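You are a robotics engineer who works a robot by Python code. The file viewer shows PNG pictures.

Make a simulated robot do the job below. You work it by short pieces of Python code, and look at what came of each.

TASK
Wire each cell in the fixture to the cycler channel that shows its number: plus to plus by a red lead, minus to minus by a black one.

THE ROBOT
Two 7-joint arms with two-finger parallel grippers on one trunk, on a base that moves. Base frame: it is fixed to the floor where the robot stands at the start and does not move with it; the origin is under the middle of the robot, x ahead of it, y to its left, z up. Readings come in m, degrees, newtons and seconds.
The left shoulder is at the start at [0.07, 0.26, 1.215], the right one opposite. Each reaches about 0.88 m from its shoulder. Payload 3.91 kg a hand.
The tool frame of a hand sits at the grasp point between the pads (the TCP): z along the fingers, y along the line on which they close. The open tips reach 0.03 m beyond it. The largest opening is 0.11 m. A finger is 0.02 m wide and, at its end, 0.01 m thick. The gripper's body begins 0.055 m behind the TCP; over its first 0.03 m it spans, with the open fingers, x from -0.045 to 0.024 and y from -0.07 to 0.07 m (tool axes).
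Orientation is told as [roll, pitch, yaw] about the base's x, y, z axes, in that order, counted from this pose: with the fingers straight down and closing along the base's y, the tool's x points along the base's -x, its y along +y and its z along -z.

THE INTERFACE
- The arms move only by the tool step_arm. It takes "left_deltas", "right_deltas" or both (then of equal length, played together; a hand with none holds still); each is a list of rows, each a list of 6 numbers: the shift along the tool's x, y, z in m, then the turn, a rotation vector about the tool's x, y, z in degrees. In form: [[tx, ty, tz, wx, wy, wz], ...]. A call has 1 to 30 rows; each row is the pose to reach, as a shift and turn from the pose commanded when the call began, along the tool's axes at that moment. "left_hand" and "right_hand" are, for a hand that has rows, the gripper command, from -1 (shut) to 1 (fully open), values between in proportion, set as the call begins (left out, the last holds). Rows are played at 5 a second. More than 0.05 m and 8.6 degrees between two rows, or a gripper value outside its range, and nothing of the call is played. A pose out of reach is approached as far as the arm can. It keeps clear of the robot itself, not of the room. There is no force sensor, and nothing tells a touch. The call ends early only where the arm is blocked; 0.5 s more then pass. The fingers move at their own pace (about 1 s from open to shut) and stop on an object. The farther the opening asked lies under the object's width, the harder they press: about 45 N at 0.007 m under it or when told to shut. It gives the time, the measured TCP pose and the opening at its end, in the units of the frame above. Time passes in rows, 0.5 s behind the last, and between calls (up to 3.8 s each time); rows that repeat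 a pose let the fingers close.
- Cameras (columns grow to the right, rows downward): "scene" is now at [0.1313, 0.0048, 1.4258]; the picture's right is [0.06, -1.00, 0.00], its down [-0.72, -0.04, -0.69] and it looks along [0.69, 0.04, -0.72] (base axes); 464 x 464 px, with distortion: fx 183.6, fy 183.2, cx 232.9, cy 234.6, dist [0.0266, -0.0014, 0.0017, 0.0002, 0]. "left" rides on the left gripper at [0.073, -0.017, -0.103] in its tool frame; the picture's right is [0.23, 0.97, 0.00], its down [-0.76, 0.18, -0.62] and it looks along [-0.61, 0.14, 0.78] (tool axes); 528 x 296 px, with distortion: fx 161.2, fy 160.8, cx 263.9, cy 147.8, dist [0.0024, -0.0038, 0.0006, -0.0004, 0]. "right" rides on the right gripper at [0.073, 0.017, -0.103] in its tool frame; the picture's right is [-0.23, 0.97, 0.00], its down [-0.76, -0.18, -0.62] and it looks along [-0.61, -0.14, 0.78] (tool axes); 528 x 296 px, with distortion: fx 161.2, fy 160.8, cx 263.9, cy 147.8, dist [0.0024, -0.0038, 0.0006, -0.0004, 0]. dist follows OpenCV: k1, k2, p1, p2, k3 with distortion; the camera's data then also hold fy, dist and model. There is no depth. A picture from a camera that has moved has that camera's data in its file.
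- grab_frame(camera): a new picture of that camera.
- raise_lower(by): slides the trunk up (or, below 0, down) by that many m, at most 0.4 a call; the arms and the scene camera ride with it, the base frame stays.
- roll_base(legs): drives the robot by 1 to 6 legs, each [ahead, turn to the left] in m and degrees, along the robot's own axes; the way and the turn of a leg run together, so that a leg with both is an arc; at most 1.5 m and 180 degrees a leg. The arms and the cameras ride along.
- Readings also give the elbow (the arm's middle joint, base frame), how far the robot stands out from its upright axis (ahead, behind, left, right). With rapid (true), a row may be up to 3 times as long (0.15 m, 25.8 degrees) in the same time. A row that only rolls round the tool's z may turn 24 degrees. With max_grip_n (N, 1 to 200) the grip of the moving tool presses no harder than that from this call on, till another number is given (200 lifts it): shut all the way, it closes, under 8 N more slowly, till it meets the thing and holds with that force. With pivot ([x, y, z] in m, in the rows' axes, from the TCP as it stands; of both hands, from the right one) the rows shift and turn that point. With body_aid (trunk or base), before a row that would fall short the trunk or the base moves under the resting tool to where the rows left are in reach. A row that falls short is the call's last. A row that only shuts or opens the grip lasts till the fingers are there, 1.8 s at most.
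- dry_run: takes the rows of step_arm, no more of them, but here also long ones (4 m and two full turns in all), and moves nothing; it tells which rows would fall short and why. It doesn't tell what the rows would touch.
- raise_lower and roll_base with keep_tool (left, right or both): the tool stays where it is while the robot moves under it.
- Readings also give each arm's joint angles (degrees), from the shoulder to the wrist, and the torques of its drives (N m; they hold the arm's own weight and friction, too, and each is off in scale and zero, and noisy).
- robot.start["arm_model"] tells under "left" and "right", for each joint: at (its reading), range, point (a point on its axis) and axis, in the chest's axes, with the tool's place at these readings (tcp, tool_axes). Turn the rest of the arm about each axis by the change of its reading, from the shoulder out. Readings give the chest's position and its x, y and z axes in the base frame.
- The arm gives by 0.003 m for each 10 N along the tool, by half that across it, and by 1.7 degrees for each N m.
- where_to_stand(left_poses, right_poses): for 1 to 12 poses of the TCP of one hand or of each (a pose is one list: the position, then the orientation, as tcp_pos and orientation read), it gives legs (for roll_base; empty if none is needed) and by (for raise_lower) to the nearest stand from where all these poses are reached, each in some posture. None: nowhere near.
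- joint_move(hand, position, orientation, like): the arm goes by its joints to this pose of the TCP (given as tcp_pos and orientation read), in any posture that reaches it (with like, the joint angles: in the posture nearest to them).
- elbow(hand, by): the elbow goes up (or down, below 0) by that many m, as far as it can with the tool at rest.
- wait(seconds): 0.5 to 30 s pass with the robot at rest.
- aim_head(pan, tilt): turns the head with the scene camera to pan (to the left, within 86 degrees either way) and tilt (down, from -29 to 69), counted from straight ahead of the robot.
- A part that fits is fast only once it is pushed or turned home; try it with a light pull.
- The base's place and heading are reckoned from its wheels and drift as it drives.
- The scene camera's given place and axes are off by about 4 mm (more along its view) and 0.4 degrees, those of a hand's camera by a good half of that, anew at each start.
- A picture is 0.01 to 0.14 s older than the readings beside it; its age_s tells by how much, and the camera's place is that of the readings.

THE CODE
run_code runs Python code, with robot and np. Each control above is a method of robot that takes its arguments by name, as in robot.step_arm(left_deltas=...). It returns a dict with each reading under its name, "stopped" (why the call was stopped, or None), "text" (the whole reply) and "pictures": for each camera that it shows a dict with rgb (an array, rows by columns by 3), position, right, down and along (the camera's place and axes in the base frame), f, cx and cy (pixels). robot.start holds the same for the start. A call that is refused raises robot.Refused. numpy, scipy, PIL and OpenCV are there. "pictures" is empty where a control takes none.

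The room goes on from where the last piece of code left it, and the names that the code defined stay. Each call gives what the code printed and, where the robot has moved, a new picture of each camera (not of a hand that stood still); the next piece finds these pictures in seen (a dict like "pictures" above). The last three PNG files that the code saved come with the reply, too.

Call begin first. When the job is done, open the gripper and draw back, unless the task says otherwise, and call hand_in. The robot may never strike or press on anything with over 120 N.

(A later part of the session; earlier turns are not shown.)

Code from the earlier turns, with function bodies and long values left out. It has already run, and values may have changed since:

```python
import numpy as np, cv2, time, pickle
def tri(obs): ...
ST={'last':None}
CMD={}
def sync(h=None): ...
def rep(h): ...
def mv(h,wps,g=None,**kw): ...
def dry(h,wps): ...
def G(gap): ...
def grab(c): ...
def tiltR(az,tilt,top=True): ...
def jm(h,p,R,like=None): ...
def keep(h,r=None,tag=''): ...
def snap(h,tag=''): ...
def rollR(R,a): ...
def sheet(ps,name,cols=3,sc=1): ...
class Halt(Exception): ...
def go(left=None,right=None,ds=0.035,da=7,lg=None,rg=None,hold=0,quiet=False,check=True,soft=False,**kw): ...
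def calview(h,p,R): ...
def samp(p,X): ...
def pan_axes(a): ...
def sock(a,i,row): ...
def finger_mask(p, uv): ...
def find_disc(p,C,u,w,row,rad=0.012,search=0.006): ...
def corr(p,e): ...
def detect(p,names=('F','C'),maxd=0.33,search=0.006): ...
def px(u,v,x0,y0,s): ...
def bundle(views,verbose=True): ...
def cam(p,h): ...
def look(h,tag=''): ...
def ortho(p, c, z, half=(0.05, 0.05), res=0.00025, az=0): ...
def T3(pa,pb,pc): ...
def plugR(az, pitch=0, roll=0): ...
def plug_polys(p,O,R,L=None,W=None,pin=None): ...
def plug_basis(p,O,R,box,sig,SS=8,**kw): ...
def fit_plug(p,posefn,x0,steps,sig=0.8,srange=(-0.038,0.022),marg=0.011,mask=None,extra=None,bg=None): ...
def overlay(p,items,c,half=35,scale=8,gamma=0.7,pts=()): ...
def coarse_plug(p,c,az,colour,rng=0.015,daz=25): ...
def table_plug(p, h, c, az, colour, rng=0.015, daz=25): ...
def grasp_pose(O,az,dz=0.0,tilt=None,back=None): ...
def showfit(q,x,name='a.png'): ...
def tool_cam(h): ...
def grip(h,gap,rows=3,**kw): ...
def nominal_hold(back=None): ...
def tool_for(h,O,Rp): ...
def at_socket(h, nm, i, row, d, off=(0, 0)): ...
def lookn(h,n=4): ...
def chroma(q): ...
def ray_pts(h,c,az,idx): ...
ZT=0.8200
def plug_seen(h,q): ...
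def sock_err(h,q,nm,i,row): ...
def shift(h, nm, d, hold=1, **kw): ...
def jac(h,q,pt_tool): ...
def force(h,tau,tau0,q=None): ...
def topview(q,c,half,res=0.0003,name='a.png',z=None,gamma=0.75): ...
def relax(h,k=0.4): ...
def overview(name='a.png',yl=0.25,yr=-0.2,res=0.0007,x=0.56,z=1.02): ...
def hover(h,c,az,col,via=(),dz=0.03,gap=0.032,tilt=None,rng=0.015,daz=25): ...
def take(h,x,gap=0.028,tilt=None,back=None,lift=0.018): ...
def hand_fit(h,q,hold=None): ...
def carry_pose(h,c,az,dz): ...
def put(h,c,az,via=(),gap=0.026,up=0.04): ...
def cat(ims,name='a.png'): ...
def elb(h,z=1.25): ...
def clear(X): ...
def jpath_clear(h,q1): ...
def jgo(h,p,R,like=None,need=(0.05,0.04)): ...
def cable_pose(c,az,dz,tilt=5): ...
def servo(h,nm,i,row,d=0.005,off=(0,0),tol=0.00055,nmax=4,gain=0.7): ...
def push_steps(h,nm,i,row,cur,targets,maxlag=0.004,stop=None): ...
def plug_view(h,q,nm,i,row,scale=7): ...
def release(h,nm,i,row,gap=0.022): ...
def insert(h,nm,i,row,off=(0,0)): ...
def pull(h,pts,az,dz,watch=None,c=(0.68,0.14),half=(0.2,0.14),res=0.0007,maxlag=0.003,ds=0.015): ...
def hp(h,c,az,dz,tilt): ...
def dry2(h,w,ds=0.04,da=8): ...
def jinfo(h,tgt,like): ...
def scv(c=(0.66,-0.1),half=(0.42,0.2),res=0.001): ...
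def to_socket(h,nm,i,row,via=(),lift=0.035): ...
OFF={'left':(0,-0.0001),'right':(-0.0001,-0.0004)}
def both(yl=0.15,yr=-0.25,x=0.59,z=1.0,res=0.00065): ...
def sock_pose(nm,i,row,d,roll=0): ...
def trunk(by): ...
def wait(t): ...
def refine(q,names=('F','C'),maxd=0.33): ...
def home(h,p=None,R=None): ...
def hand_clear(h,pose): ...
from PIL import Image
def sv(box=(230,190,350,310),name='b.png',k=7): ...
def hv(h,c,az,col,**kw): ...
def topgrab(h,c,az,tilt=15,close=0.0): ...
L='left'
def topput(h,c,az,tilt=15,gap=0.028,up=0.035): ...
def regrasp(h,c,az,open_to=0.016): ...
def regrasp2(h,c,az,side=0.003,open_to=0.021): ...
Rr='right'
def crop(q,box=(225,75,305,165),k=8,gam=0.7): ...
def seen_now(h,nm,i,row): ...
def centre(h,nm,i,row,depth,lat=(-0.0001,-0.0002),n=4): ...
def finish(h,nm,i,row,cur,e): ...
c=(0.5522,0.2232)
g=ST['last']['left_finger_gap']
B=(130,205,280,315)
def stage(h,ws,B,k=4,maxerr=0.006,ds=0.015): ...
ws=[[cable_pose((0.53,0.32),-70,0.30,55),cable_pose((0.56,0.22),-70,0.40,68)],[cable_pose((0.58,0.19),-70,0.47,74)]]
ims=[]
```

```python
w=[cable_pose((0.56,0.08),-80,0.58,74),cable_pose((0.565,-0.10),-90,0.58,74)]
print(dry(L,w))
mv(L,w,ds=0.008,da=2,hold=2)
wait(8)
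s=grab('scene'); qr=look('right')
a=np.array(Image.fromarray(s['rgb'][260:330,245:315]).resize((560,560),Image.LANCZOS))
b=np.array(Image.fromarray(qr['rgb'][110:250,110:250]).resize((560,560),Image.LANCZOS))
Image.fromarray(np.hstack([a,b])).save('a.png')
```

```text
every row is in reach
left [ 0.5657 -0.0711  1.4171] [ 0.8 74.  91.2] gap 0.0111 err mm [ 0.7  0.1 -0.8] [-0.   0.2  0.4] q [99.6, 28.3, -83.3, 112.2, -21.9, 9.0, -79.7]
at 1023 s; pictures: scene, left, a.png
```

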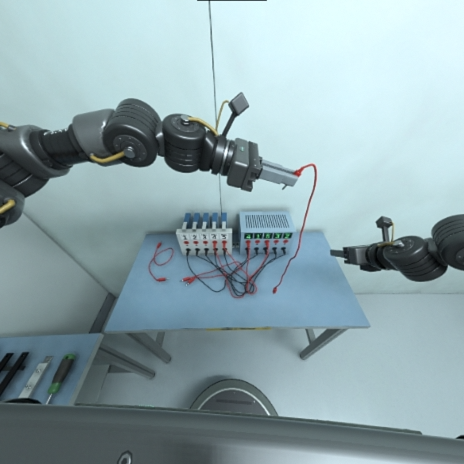

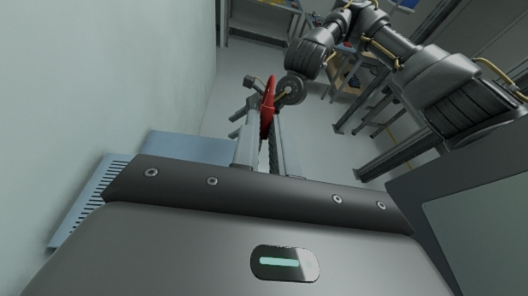

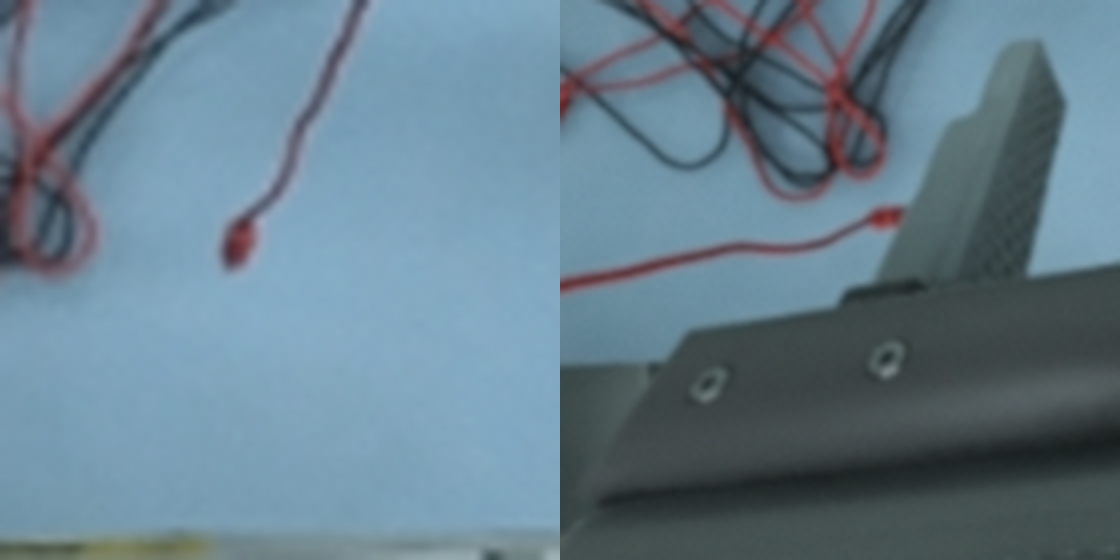

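```python
X,res=tri([(s,px(243,218,245,260,8)),(qr,px(310,217,110,110,4))]); print(X,res)
drop=X[2]-0.059-ZT; print('tip above bench',drop)
z0=0.58-drop
dx=0.60-X[0]; print(dx)
x0=0.565+dx
w2=[cable_pose((x0,-0.10),-90,z0+0.02,74),cable_pose((x0,-0.10),-90,z0+0.001,74),cable_pose((x0-0.03,-0.10),-90,z0-0.018,74),cable_pose((x0-0.06,-0.10),-90,z0-0.05,74),cable_pose((x0-0.07,-0.09),-90,z0-0.085,72)]
w3=[cable_pose((0.52,0.02),-85,z0-0.16,62),cable_pose((0.52,0.15),-80,0.22,45)]
print(dry(L,w2+w3))
```

```text
[ 0.5775 -0.1404  0.9459] [0.6, 1.04]
tip above bench 0.06687579420518885
0.02253618937206714
every row is in reach
at 1023 s; pictures: scene
```

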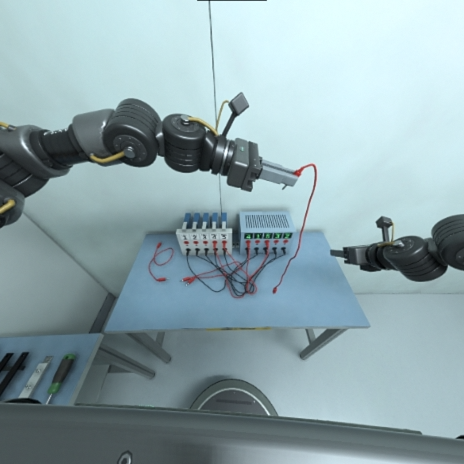

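```python
B=(170,250,320,340)
mv(L,w2[:1],ds=0.006,hold=6,quiet=True)
mv(L,w2[1:],ds=0.008,da=2,hold=1,quiet=True); ims=[sv(B,None,4)]
mv(L,w3,ds=0.015,hold=1,quiet=True); ims.append(sv(B,None,4))
trunk(1.28-ST['last']['chest position'][2])
Image.fromarray(np.hstack(ims)).save('b.png')
im=scv((0.64,0.03),(0.36,0.2),0.0008); Image.fromarray(np.asarray(im)).save('a.png')
rep(L)
c=(0.545,0.24)
for azh in [-140,-150,-160]:
    O=np.array([c[0]-0.015*np.cos(np.radians(azh)),c[1]-0.015*np.sin(np.radians(azh)),ZT+0.005])
    w=[cable_pose(c,-100,0.05,15),cable_pose(c,azh,0.03,15),cable_pose(c,azh,0.0,15)]
    w2_=w+[cable_pose(c,azh,0.05,15),cable_pose(c,azh+90,0.05,15),cable_pose(c,azh+180,0.05,20),grasp_pose(O,azh+180,0.03),grasp_pose(O,azh+180,0.0)]
    print(azh,dry(L,w),'|',dry2(L,w2_) if False else dry(L,w2_))
```

```text
trunk [0.0909, -0.0016, 1.2804] None
left [0.5138 0.172  0.9605] [ 0.  44.5 99.9] gap 0.0111 err mm [0. 0. 0.] [0. 0. 0.] q [79.9, 56.1, -107.3, 124.2, -28.3, -3.9, -113.1]
-140 every row is in reach | left hand would fall short: row 7, 8 (row 7: joint 3, 5 at its end (1 is at the shoulder); short by 0.003 m and 3.0 degrees; another posture of the arm reaches the last pose; with body_aid the robot looks for a place from which the rows are in reach)
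-150 every row is in reach | left hand would fall short: row 7, 8 (row 7: joint 3, 5 at its end (1 is at the shoulder); short by 0.005 m and 5.0 degrees; another posture of the arm reaches the last pose; with body_aid the robot looks for a place from which the rows are in reach)
-160 left hand would fall short: row 2, 3 (row 2: joint 3, 7 at its end (1 is at the shoulder); short by 0.002 m and 3.0 degrees; another posture of the arm reaches the last pose; with body_aid the robot looks for a place from which the rows are in reach) | left hand would fall short: row 2, 3, 4, 7, 8 (row 2: joint 3, 7 at its end (1 is at the shoulder); short by 0.002 m and 3.0 degrees; another posture of the arm reaches the last pose; with body_aid the robot looks for a place from which the rows are in reach)
at 1037 s; pictures: scene, right, left, b.png, a.png
```

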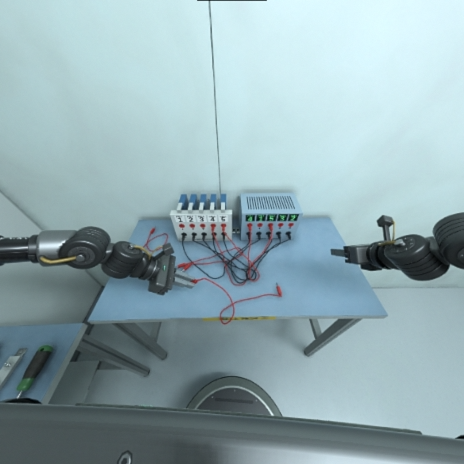

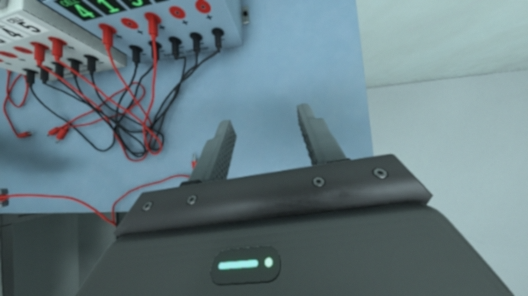

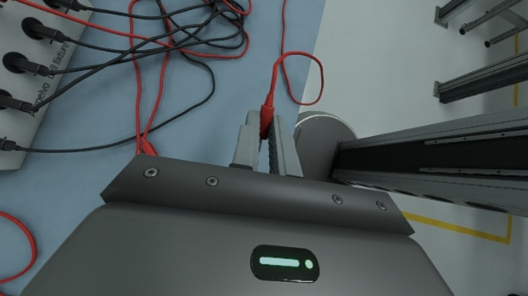

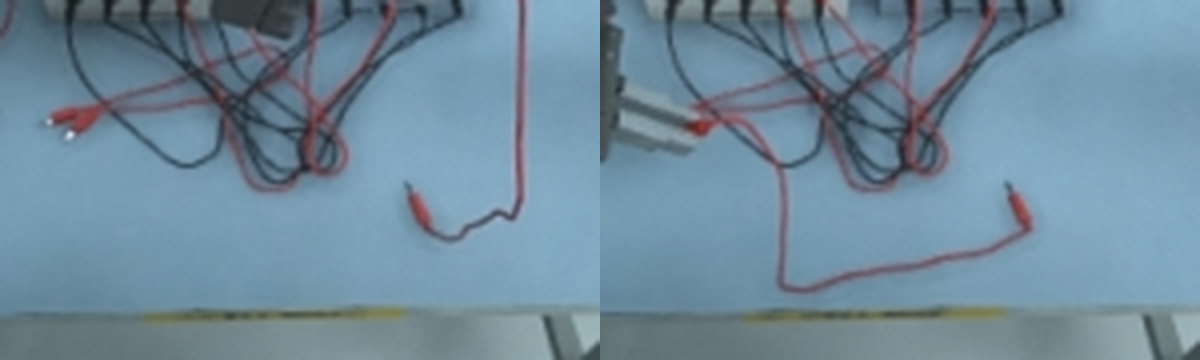

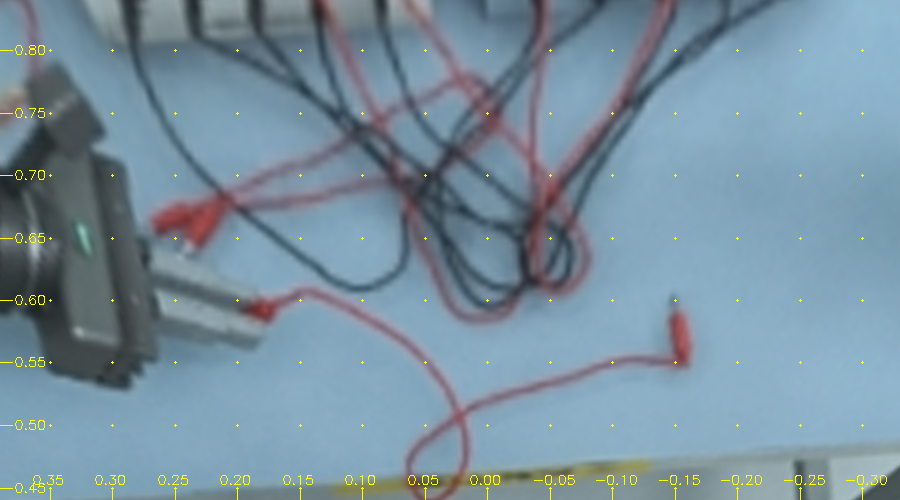

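```python
for c in [(0.58,0.28),(0.59,0.21),(0.57,0.32)]:
  for azh in [-150]:
    O=np.array([c[0]-0.015*np.cos(np.radians(azh)),c[1]-0.015*np.sin(np.radians(azh)),ZT+0.005])
    w=[cable_pose(c,-100,0.05,15),cable_pose(c,azh,0.03,15),cable_pose(c,azh,0.0,15)]
    w2_=w+[cable_pose(c,azh,0.05,15),cable_pose(c,azh+90,0.05,15),cable_pose(c,azh+180,0.05,20),grasp_pose(O,azh+180,0.03),grasp_pose(O,azh+180,0.0)]
    print(c,azh,dry(L,w2_)[:150])
```

```text
(0.58, 0.28) -150 left hand would fall short: row 3, 4 (row 3: joint 3, 7 at its end (1 is at the shoulder); short by 0.021 m and 2.0 degrees; another posture of the ar
(0.59, 0.21) -150 every row is in reach
(0.57, 0.32) -150 left hand would fall short: row 2, 3, 4 (row 2: joint 3, 7 at its end (1 is at the shoulder); short by 0.003 m and 8.0 degrees; another posture of the
at 1037 s; pictures: scene
```

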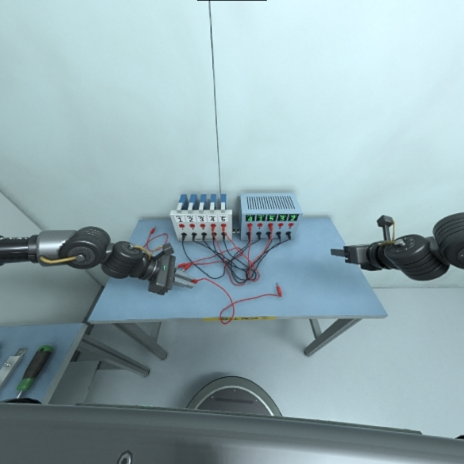

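```python
c=(0.585,0.205); azh=-150
O=np.array([c[0]-0.015*np.cos(np.radians(azh)),c[1]-0.015*np.sin(np.radians(azh)),ZT+0.005])
w=[cable_pose(c,-100,0.06,15),cable_pose(c,azh,0.03,15)]
t=dry(L,w+[cable_pose(c,azh,0.0,15),cable_pose(c,azh,0.05,15),cable_pose(c,azh+90,0.05,15),cable_pose(c,azh+180,0.05,20),grasp_pose(O,azh+180,0.03),grasp_pose(O,azh+180,0.0)]); print(t)
assert 'every row' in t
mv(L,w,quiet=True)
topput(L,c,azh,up=0.05)
mv(L,[cable_pose(c,azh+90,0.06,15),cable_pose(c,azh+180,0.06,20)],quiet=True)
x=hv(L,O[:2],30,'r')
rep(L)
```

```text
every row is in reach
plug at [0.5916 0.2018 1.7981] res 10.1 match 0.90
left [0.5692 0.1948 0.8779] [   0.2   44.6 -149.8] gap 0.0318 err mm [ 0.2 -0.5 -0.2] [-0.2  0.2  0. ] q [85.7, -8.3, -146.6, 108.8, -82.2, -42.1, 74.6]
at 1053 s; pictures: scene, left, b.png, a.png
```

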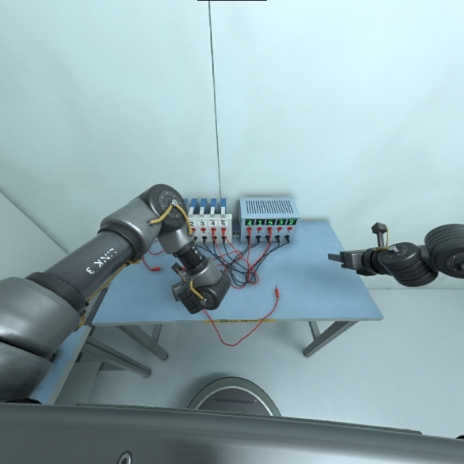

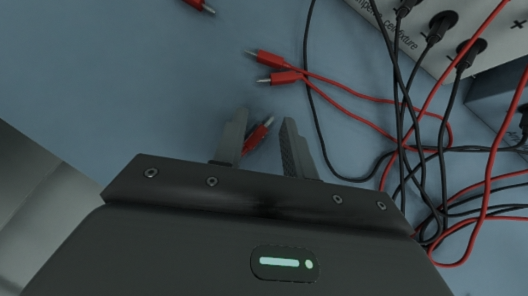

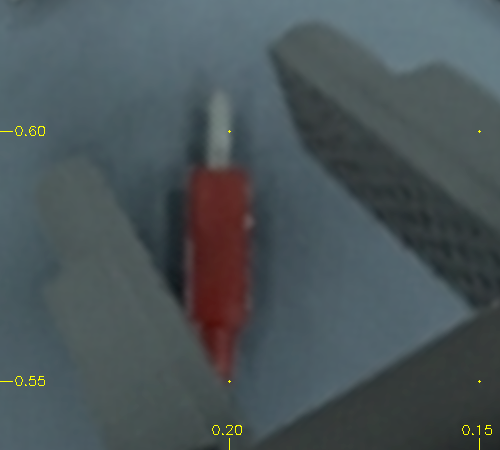

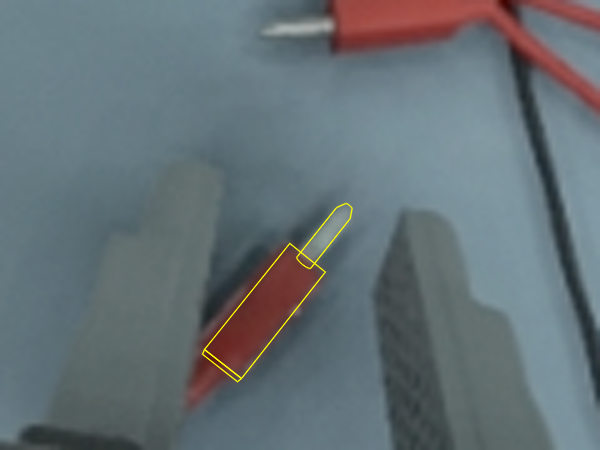

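```python
xl,m,iml=hover(L,(0.592,0.202),0.5,'r')
im,q=take(L,xl)
g=ST['last']['left_finger_gap']; assert 0.009<g<0.0125
h='right'
s=grab('scene')
x=hv(h,(0.59,-0.152),5,'r',via=[hp(h,(0.61,-0.2),10,0.10,45)],rng=0.03)
Image.fromarray(np.hstack([iml,im])).save('c.png')
```

```text
plug at [ 0.5914  0.2032 -0.6718] res 7.6 match 0.94
gap 0.0106 0.0106 touch mm 0.1 1.6 in hand (along, left) mm [ 0.1 -0.1] res 4.8
plug at [ 0.5848 -0.1499  0.4435] res 6.4 match 0.89
at 1062 s; pictures: scene, right, left, b.png, a.png, c.png
```

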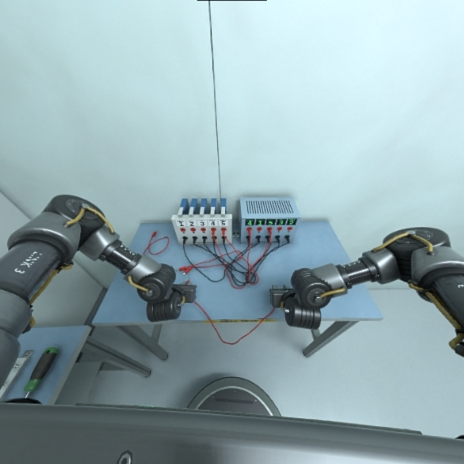

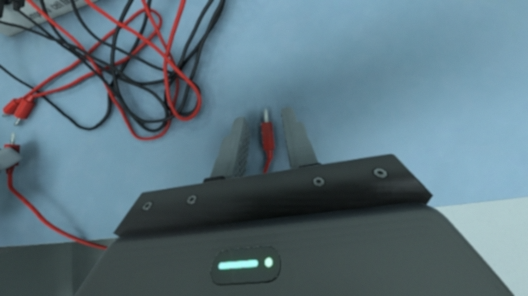

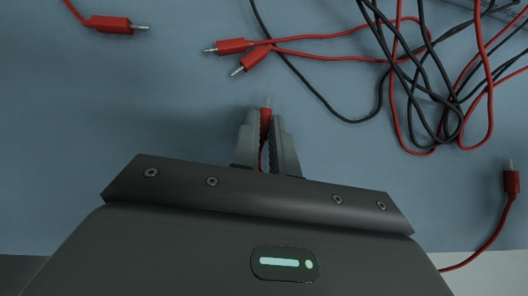

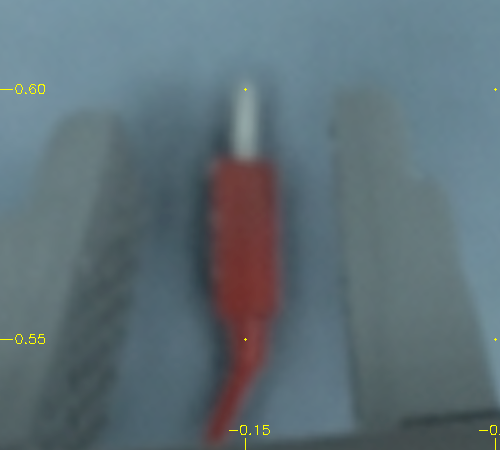

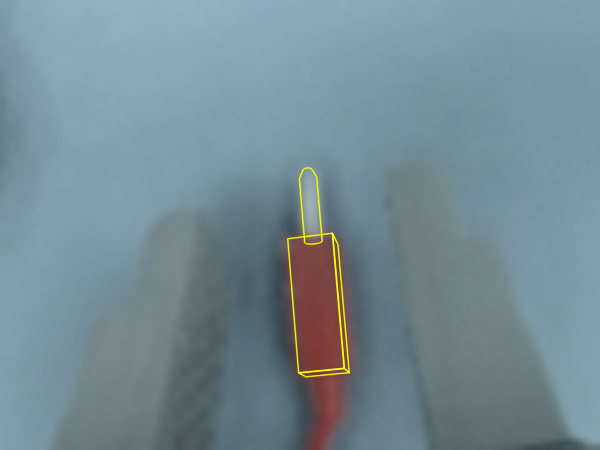

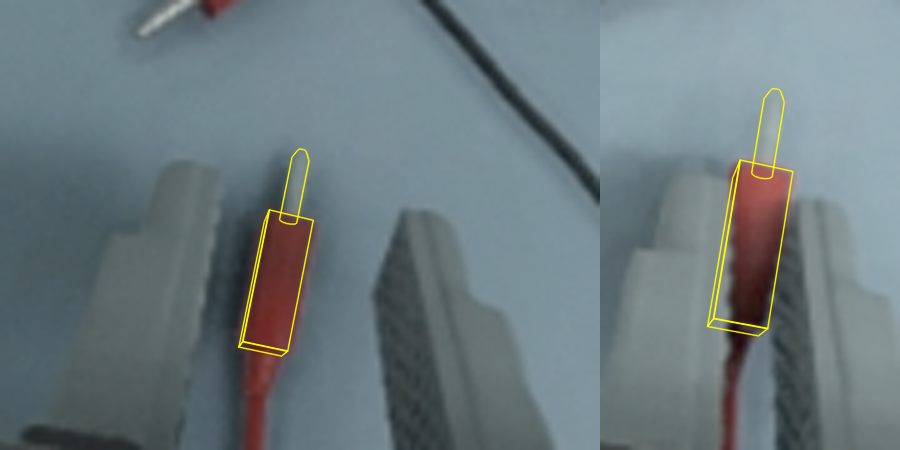

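```python
im,q=take(h,x)
g=ST['last']['right_finger_gap']; assert 0.009<g<0.0125
def carry_both(fi,ci,ys=(0.21,-0.21),xs=(0.61,0.70)):
    pl,Rl=at_socket(L,'F',fi,1,0.05); pr,Rq=at_socket(Rr,'C',ci,1,0.05)
    wl=[hp(L,(xs[0],ys[0]),-5,0.10,45),hp(L,(xs[0]+0.04,ys[0]),-5,0.19,45),hp(L,(xs[1],ys[0]),2,0.20,45),(pl+[0,0,0.03],Rl)]
    wr=[hp(Rr,(xs[0],ys[1]),10,0.10,45),hp(Rr,(xs[0]+0.05,ys[1]),10,0.19,45),hp(Rr,(xs[1]+0.02,ys[1]),6,0.20,45),(pr+[0,0,0.03],Rq)]
    go(left=wl,right=wr,ds=0.015,hold=1)
    print(ST['last']['left_elbow'],ST['last']['right_elbow'],ST['last']['chest position'])
carry_both(2,3)
im2=to_socket(L,'F',2,1,lift=0.02)
cat([im,im2])
```

```text
gap 0.0108 0.0108 touch mm 0.6 1.8 in hand (along, left) mm [-1.1  0.2] res 4.2
left [0.7055 0.1625 0.9777] [  -0.1   45.2 -176. ] gap 0.0105 err mm [-1.1 -0.2  0.4] [ 0.1 -0.2 -0.2] q [92.0, 19.4, -118.8, 103.2, -58.1, -49.6, -5.6]
right [ 0.7341 -0.184   0.9758] [   0.    44.9 -175.5] gap 0.0108 err mm [ 0.9 -1.5 -1.7] [-0.   0.1  0.3] q [91.8, 27.1, -119.7, 100.3, -39.1, -43.8, -32.2]
[0.5249, 0.3585, 1.2993] [0.5109, -0.4095, 1.2952] [0.0896, -0.0019, 1.3013]
left [0.7487 0.1647 0.9477] [   0.    45.2 -175.9] gap 0.0105 err mm [ 0.2 -1.1  0.4] [ 0.  -0.2 -0.2] q [88.8, 18.7, -120.8, 91.9, -45.6, -45.9, -18.9]
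in hand now [1. 1.]
at 1074 s; pictures: scene, right, left, a.png
```

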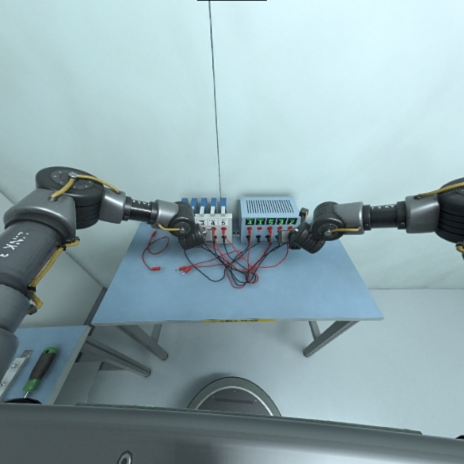

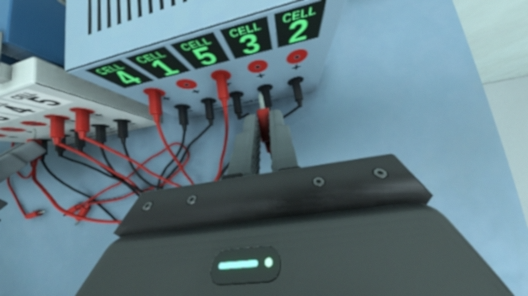

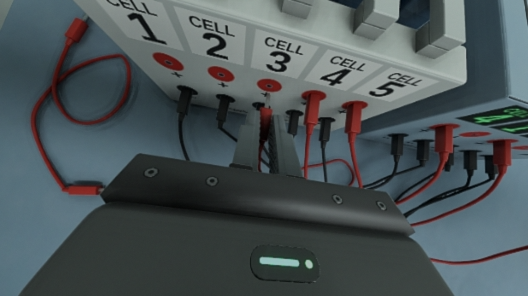

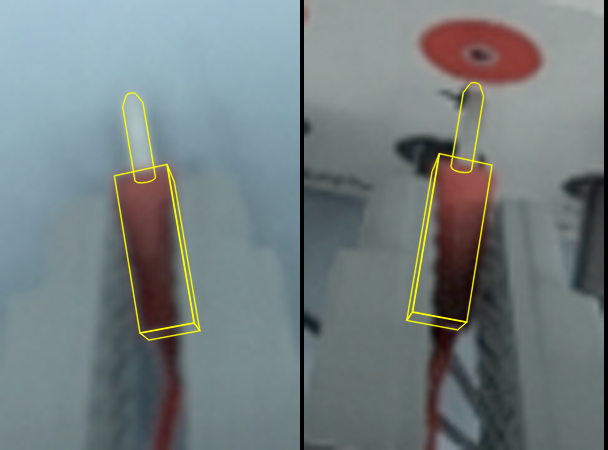

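```python
ok,ims=insert(L,'F',2,1,OFF[L]); print(ok); cat(ims)
```

```text
gap,right,up mm [ 7.27  0.95 -0.19] ang [0.1 0.5] discs 6
  gap,right,up mm [ 5.77  0.72 -0.32] ang [0.1 0.4] discs 6
  gap,right,up mm [ 5.67 -0.51 -0.18] ang [0.2 0.3] discs 4
  cmd -2.0 seen [-1.5 -0.6 -0.6] lag 0.5 [0.1 0.3] 4
  cmd -5.0 seen [-4.7  0.1 -0.4] lag 0.3 [ 0.3 -0.1] 4
  cmd -8.0 seen [-6.5  0.1 -0.3] lag 1.5 [ 0.1 -0.1] 4
  cmd -14.0 seen [-11.1   0.2  -0.5] lag 2.9 [ 0.  -0.2] 3
  cmd -19.0 seen [-13.3   0.1  -0.4] lag 5.7 [ 0.1 -0.4] 3
  cmd -21.5 seen [-17.4   0.2  -0.4] lag 4.1 [ 0.1 -0.3] 1
  cmd -23.0 seen [-17.5   0.2  -0.4] lag 5.5 [ 0.1 -0.4] 1
  cmd -24.5 seen [-17.3   0.2  -0.2] lag 7.2 [ 0.2 -0.5] 2
  cmd -15.1 seen [-17.3   0.2  -0.1] lag -2.2 [0.1 0.1] 2
  cmd -17.6 seen [-17.3   0.2  -0.2] lag 0.3 [0.1 0. ] 2
seated F 2 1
True
at 1085 s; pictures: scene, left, a.png
```

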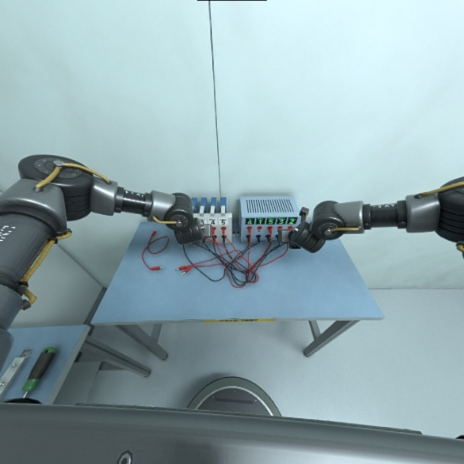

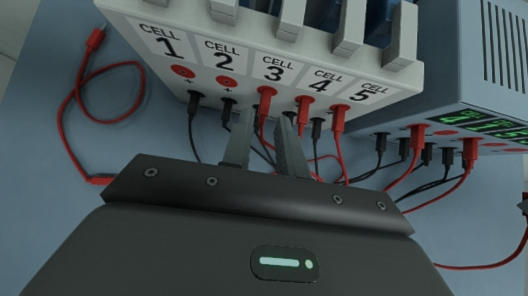

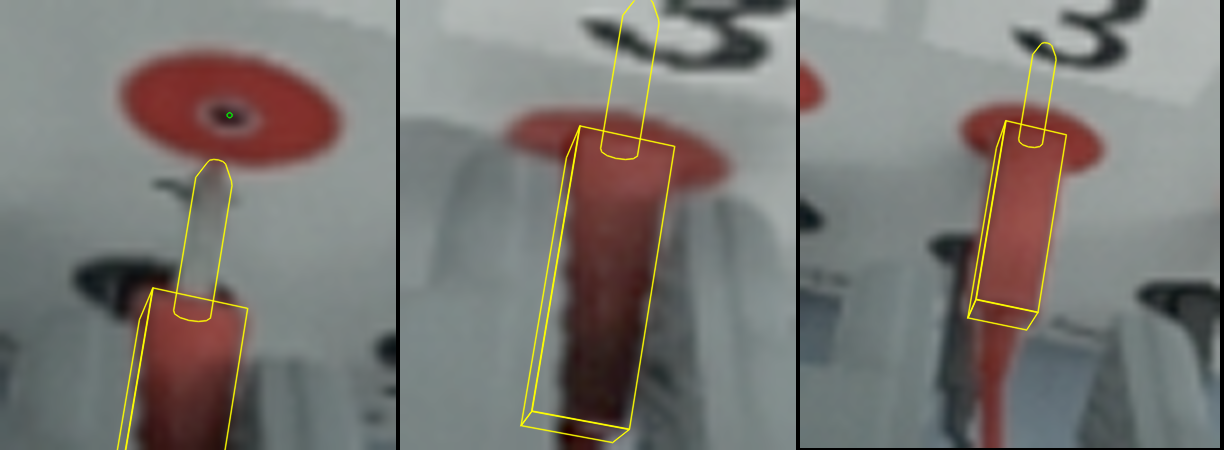

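```python
mv(L,[hp(L,(0.71,0.19),0,0.19,45),hp(L,(0.66,0.30),-10,0.16,40)],g=G(0.05),quiet=True)
im2=to_socket(h,'C',3,1,lift=0.02)
cat([im2])
```

```text
right [ 0.7758 -0.1809  0.9484] [  -0.2   44.9 -176. ] gap 0.0107 err mm [ 0.8 -1.5  0.9] [ 0.1  0.1 -0.1] q [87.2, 23.6, -120.6, 87.6, -31.3, -38.9, -39.6]
in hand now [ 1.2 -0.5]
at 1089 s; pictures: scene, right, left, a.png
```

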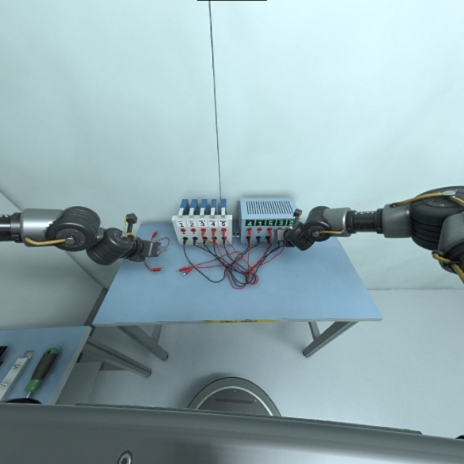

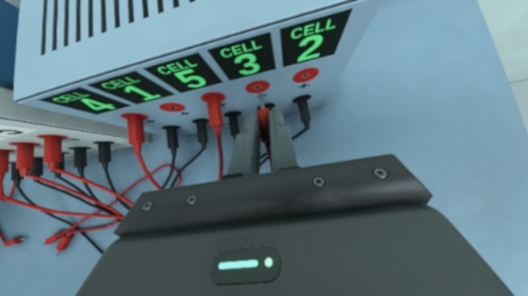

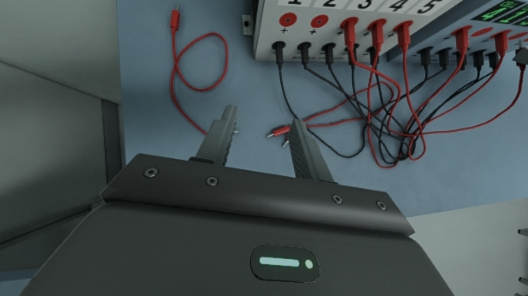

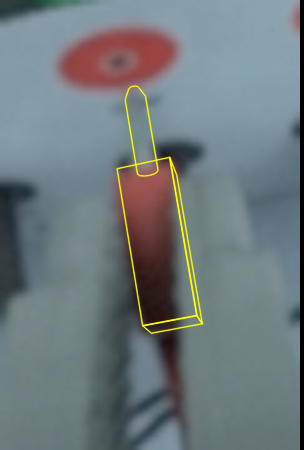

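```python
ok,ims=insert(h,'C',3,1,(-0.0002,-0.0006)); print(ok); cat(ims)
```

```text
gap,right,up mm [ 7.37  1.58 -0.07] ang [ 0.2 -0. ] discs 4
  gap,right,up mm [ 5.44  0.6  -0.06] ang [0.2 0. ] discs 4
  gap,right,up mm [ 5.14  0.94 -0.47] ang [0.2 0. ] discs 4
  gap,right,up mm [ 4.82 -0.24 -0.73] ang [0.2 0.1] discs 4
  cmd -2.0 seen [-1.9 -0.1 -0.9] lag 0.1 [0.2 0. ] 4
  cmd -5.0 seen [-4.   0.1 -1.1] lag 1.0 [0.3 0.1] 4
  cmd -8.0 seen [-5.7  0.  -1.2] lag 2.3 [ 0.2 -0.3] 3
  cmd -14.0 seen [-11.4   0.1  -1.2] lag 2.6 [ 0.2 -0.4] 3
  cmd -19.0 seen [-13.3   0.1  -1.1] lag 5.7 [ 0.4 -0.8] 2
  cmd -21.5 seen [-17.6   0.2  -1.9] lag 3.9 [ 0.3 -0.4] 1
  cmd -23.0 seen [-17.3   0.1  -1. ] lag 5.7 [ 0.2 -0.6] 1
  cmd -24.5 seen [-17.4   0.   -0.9] lag 7.1 [ 0.2 -0.8] 1
  cmd -15.2 seen [-17.   -0.2   0. ] lag -1.8 [0.3 0. ] 1
  cmd -17.7 seen [-17.6   0.1  -1.5] lag 0.1 [ 0.4 -0.2] 1
seated C 3 1
True
at 1100 s; pictures: scene, right, a.png
```

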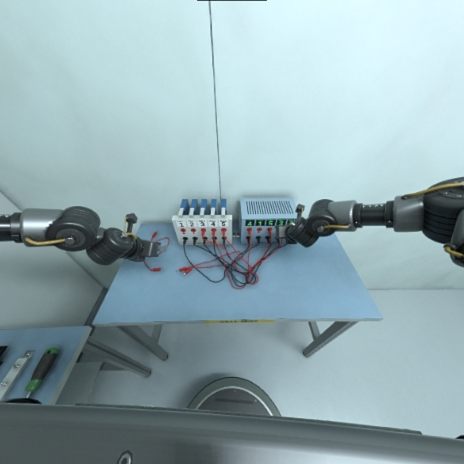

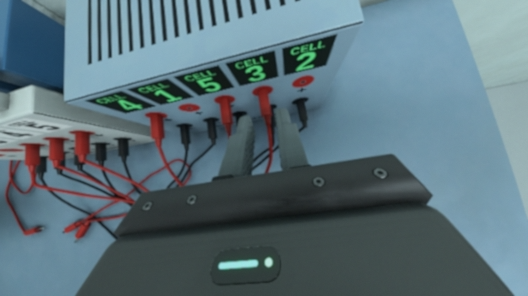

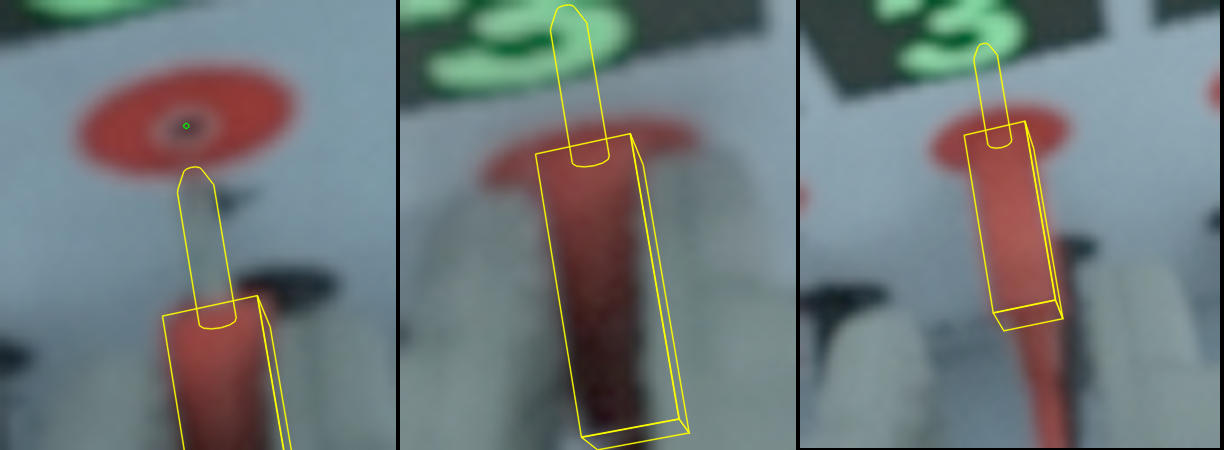

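```python
mv(h,[hp(h,(0.73,-0.21),6,0.2,45),hp(h,(0.64,-0.33),10,0.18,42)],g=G(0.06),quiet=True)
mv(L,[cable_pose((0.66,0.22),-60,0.09,25)],g=G(0.1),hold=1)
q2=lookn(L,3)
t=topview(q2,(0.67,0.22),(0.10,0.08),0.00022,'a.png')
Image.fromarray(np.clip(q2['rgb'].astype(float)*1.3,0,255).astype('uint8')).resize((1320,740),Image.LANCZOS).save('b.png')
```

```text
left [0.6526 0.2315 0.9424] [  0.2  25.2 120.3] gap 0.1006 err mm [-1.1  0.5  1. ] [-0.3  0.1  0.2] q [90.6, 41.2, -119.0, 98.2, -36.5, -1.4, -94.8]
at 1105 s; pictures: scene, right, left, a.png, b.png
```

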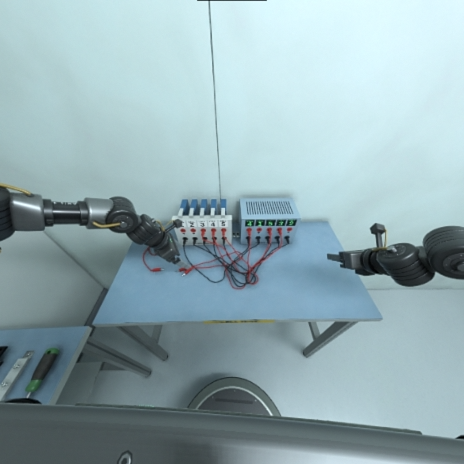

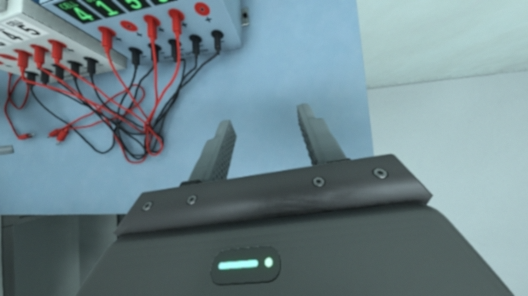

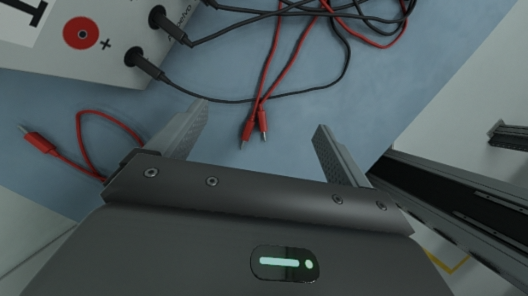

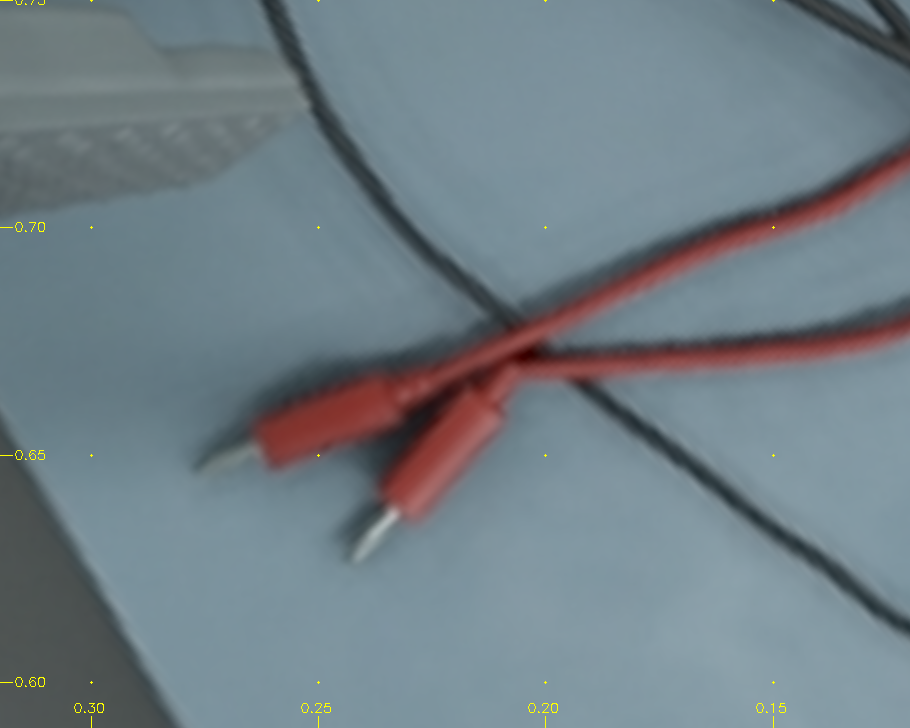

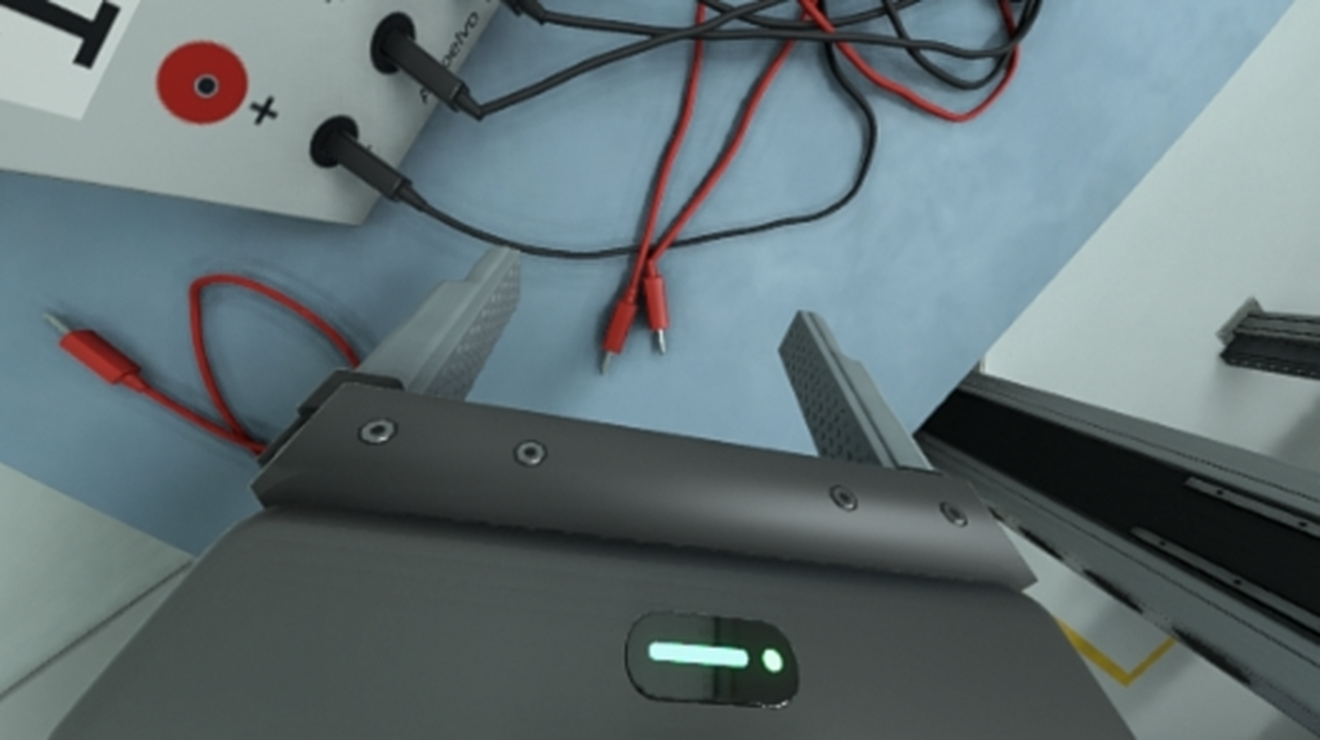

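```python
c=(0.6545,0.258)
mv(L,[cable_pose(c,-71,0.05,15),cable_pose(c,-71,0.022,12)],g=G(0.021),hold=1)
mv(Rr,[hp(Rr,(0.63,-0.2),35,0.2,40),hp(Rr,(0.64,-0.04),70,0.17,35)],g=G(0.1),quiet=True)
q2=look(L)
t=topview(q2,(0.65,0.245),(0.05,0.045),0.0002,'a.png')
```

```text
left [0.6512 0.264  0.8728] [  0.1  12.  109.2] gap 0.0205 err mm [-1.3  0.1 -0.6] [-0.   0.1  0.2] q [87.0, 32.7, -125.3, 84.7, -41.6, 4.4, -107.3]
at 1110 s; pictures: scene, right, left, a.png
```

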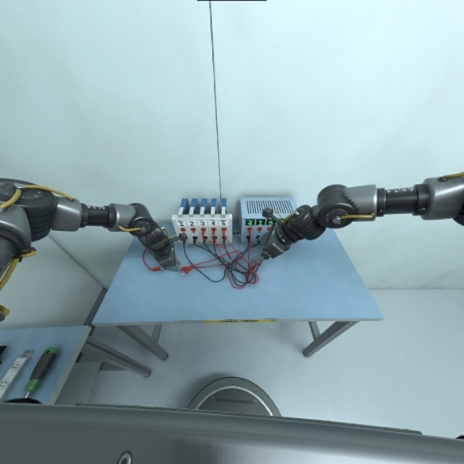

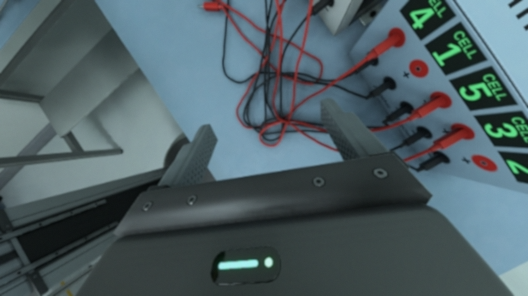

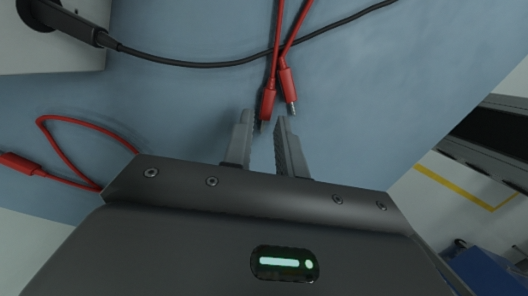

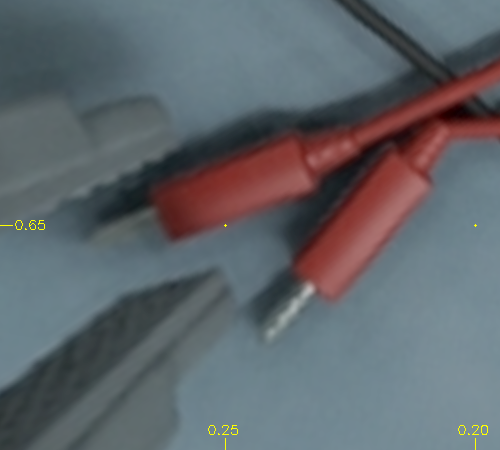

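```python
mv(Rr,[hp(Rr,(0.645,0.02),75,0.18,35)],quiet=True)
c=(0.6555,0.2565)
topgrab(L,c,-71,12)
g=ST['last']['left_finger_gap']; assert 0.009<g<0.013
def stage2(h,ws,maxerr=0.005,ds=0.012):
    ims=[]
    for w in ws:
        mv(h,w,ds=ds,hold=1,quiet=True)
        err=np.array(ST['last'][h+'_tcp_pos'])-CMD[h][0]
        print('err',(err*1e3).round(1),'gap',ST['last'][h+'_finger_gap'])
        qq=look(Rr); ims.append(np.array(Image.fromarray(qq['rgb'][0:160,170:410]).resize((720,480),Image.LANCZOS)))
        if np.linalg.norm(err)>maxerr: break
    return ims
ims=stage2(L,[[cable_pose(c,-71,0.012,12),cable_pose((0.62,0.31),-68,0.025,12)],[cable_pose((0.575,0.37),-65,0.04,15)]])
Image.fromarray(np.hstack(ims)).save('a.png')
```

```text
left [0.6516 0.2623 0.8521] [  0.1  12.  109.2] gap 0.0105 err mm [-1.9 -0.1  0.2] [-0.   0.1  0.2] q [85.1, 31.8, -125.3, 82.7, -40.4, 4.2, -108.0]
err [-1.4  0.3  1. ] gap 0.0105
err [-2.7  1.   0.8] gap 0.0105
at 1117 s; pictures: scene, right, left, a.png
```

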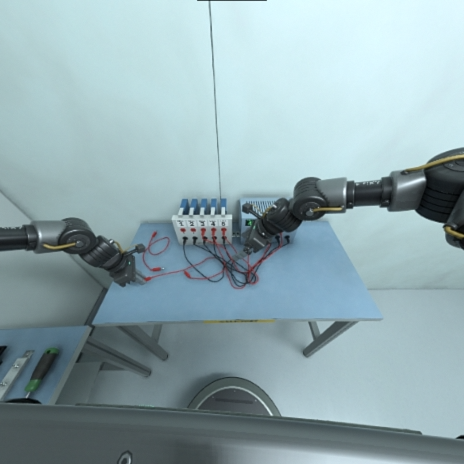

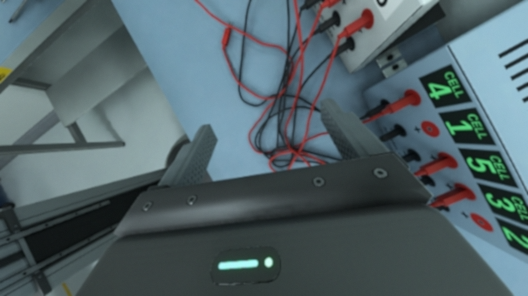

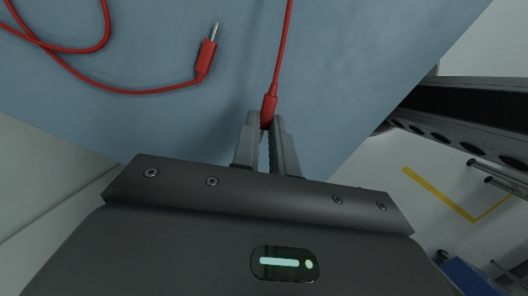

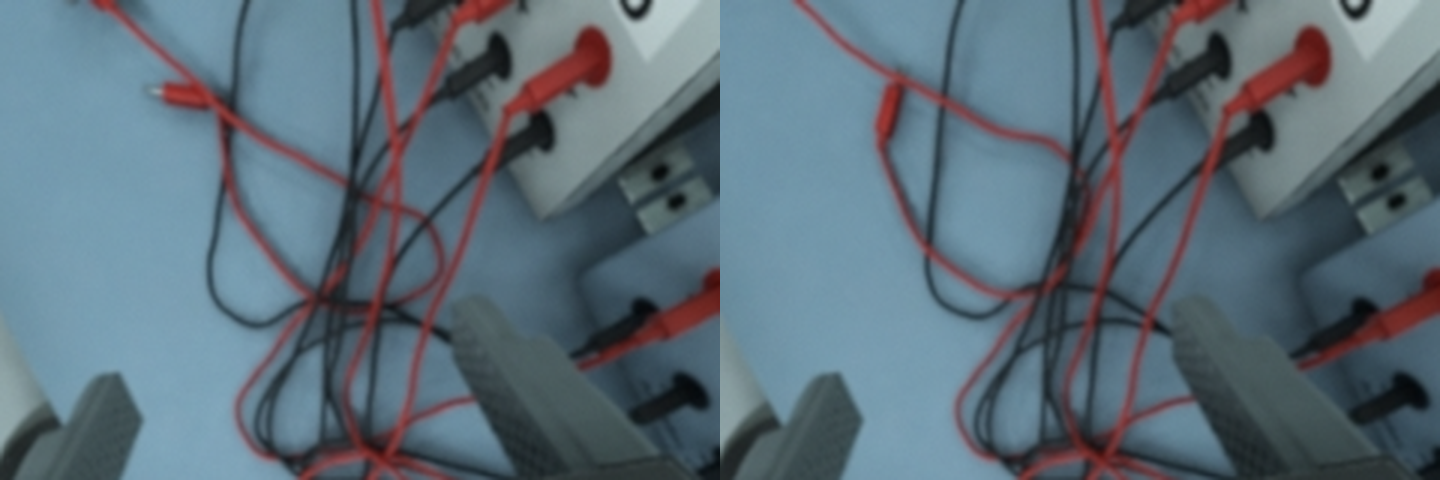

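```python
ws=[[cable_pose((0.54,0.42),-65,0.09,22)],[cable_pose((0.53,0.43),-65,0.19,38)],[cable_pose((0.54,0.41),-65,0.28,52)]]
print(dry(L,sum(ws,[])))
ims=stage2(L,ws)
Image.fromarray(np.hstack([cv2.resize(i,(540,360)) for i in ims])).save('a.png')
```

```text
every row is in reach
err [-2.4  0.1  1.4] gap 0.0105
err [-1.9  0.6  1.6] gap 0.0105
err [-1.7  1.1  0.6] gap 0.0105
at 1125 s; pictures: scene, left, a.png
```

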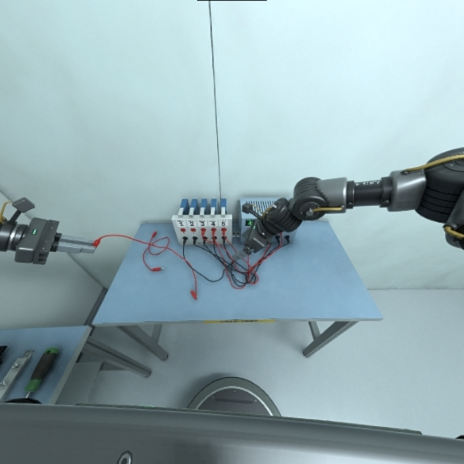

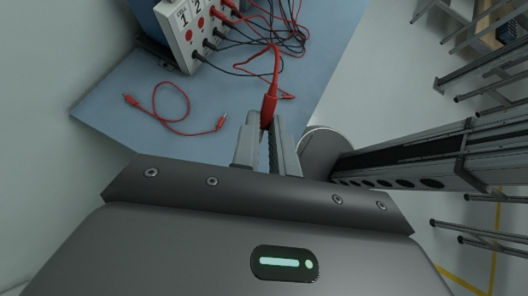

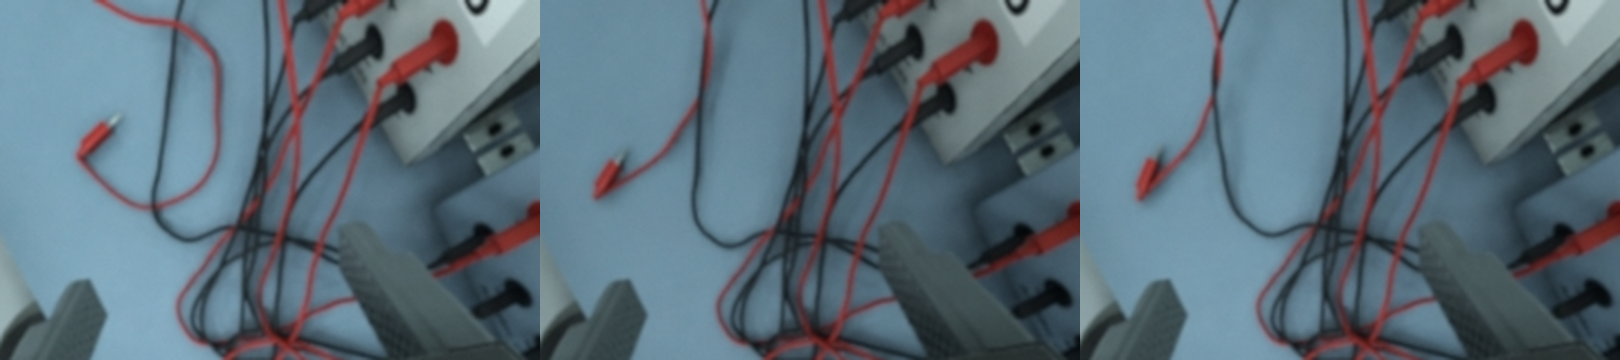

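```python
mv(Rr,[hp(Rr,(0.64,-0.15),45,0.2,38),hp(Rr,(0.62,-0.33),20,0.18,42)],quiet=True)
ws=[[cable_pose((0.56,0.30),-68,0.38,66)],[cable_pose((0.60,0.22),-70,0.46,73)],[cable_pose((0.62,0.20),-70,0.50,74)]]
print(dry(L,sum(ws,[])))
ims=stage(L,ws,(150,205,260,315),k=4,ds=0.012)
Image.fromarray(np.hstack(ims)).save('a.png'); print(ST['last']['chest position'])
```

```text
every row is in reach
err [-1.8  0.9  1.4] gap 0.0105
err [ 0.5  0.8 -0.1] gap 0.0106
err [ 1.   0.5 -0.4] gap 0.0106
[0.0901, 0.0008, 1.3064]
at 1136 s; pictures: scene, right, left, a.png
```

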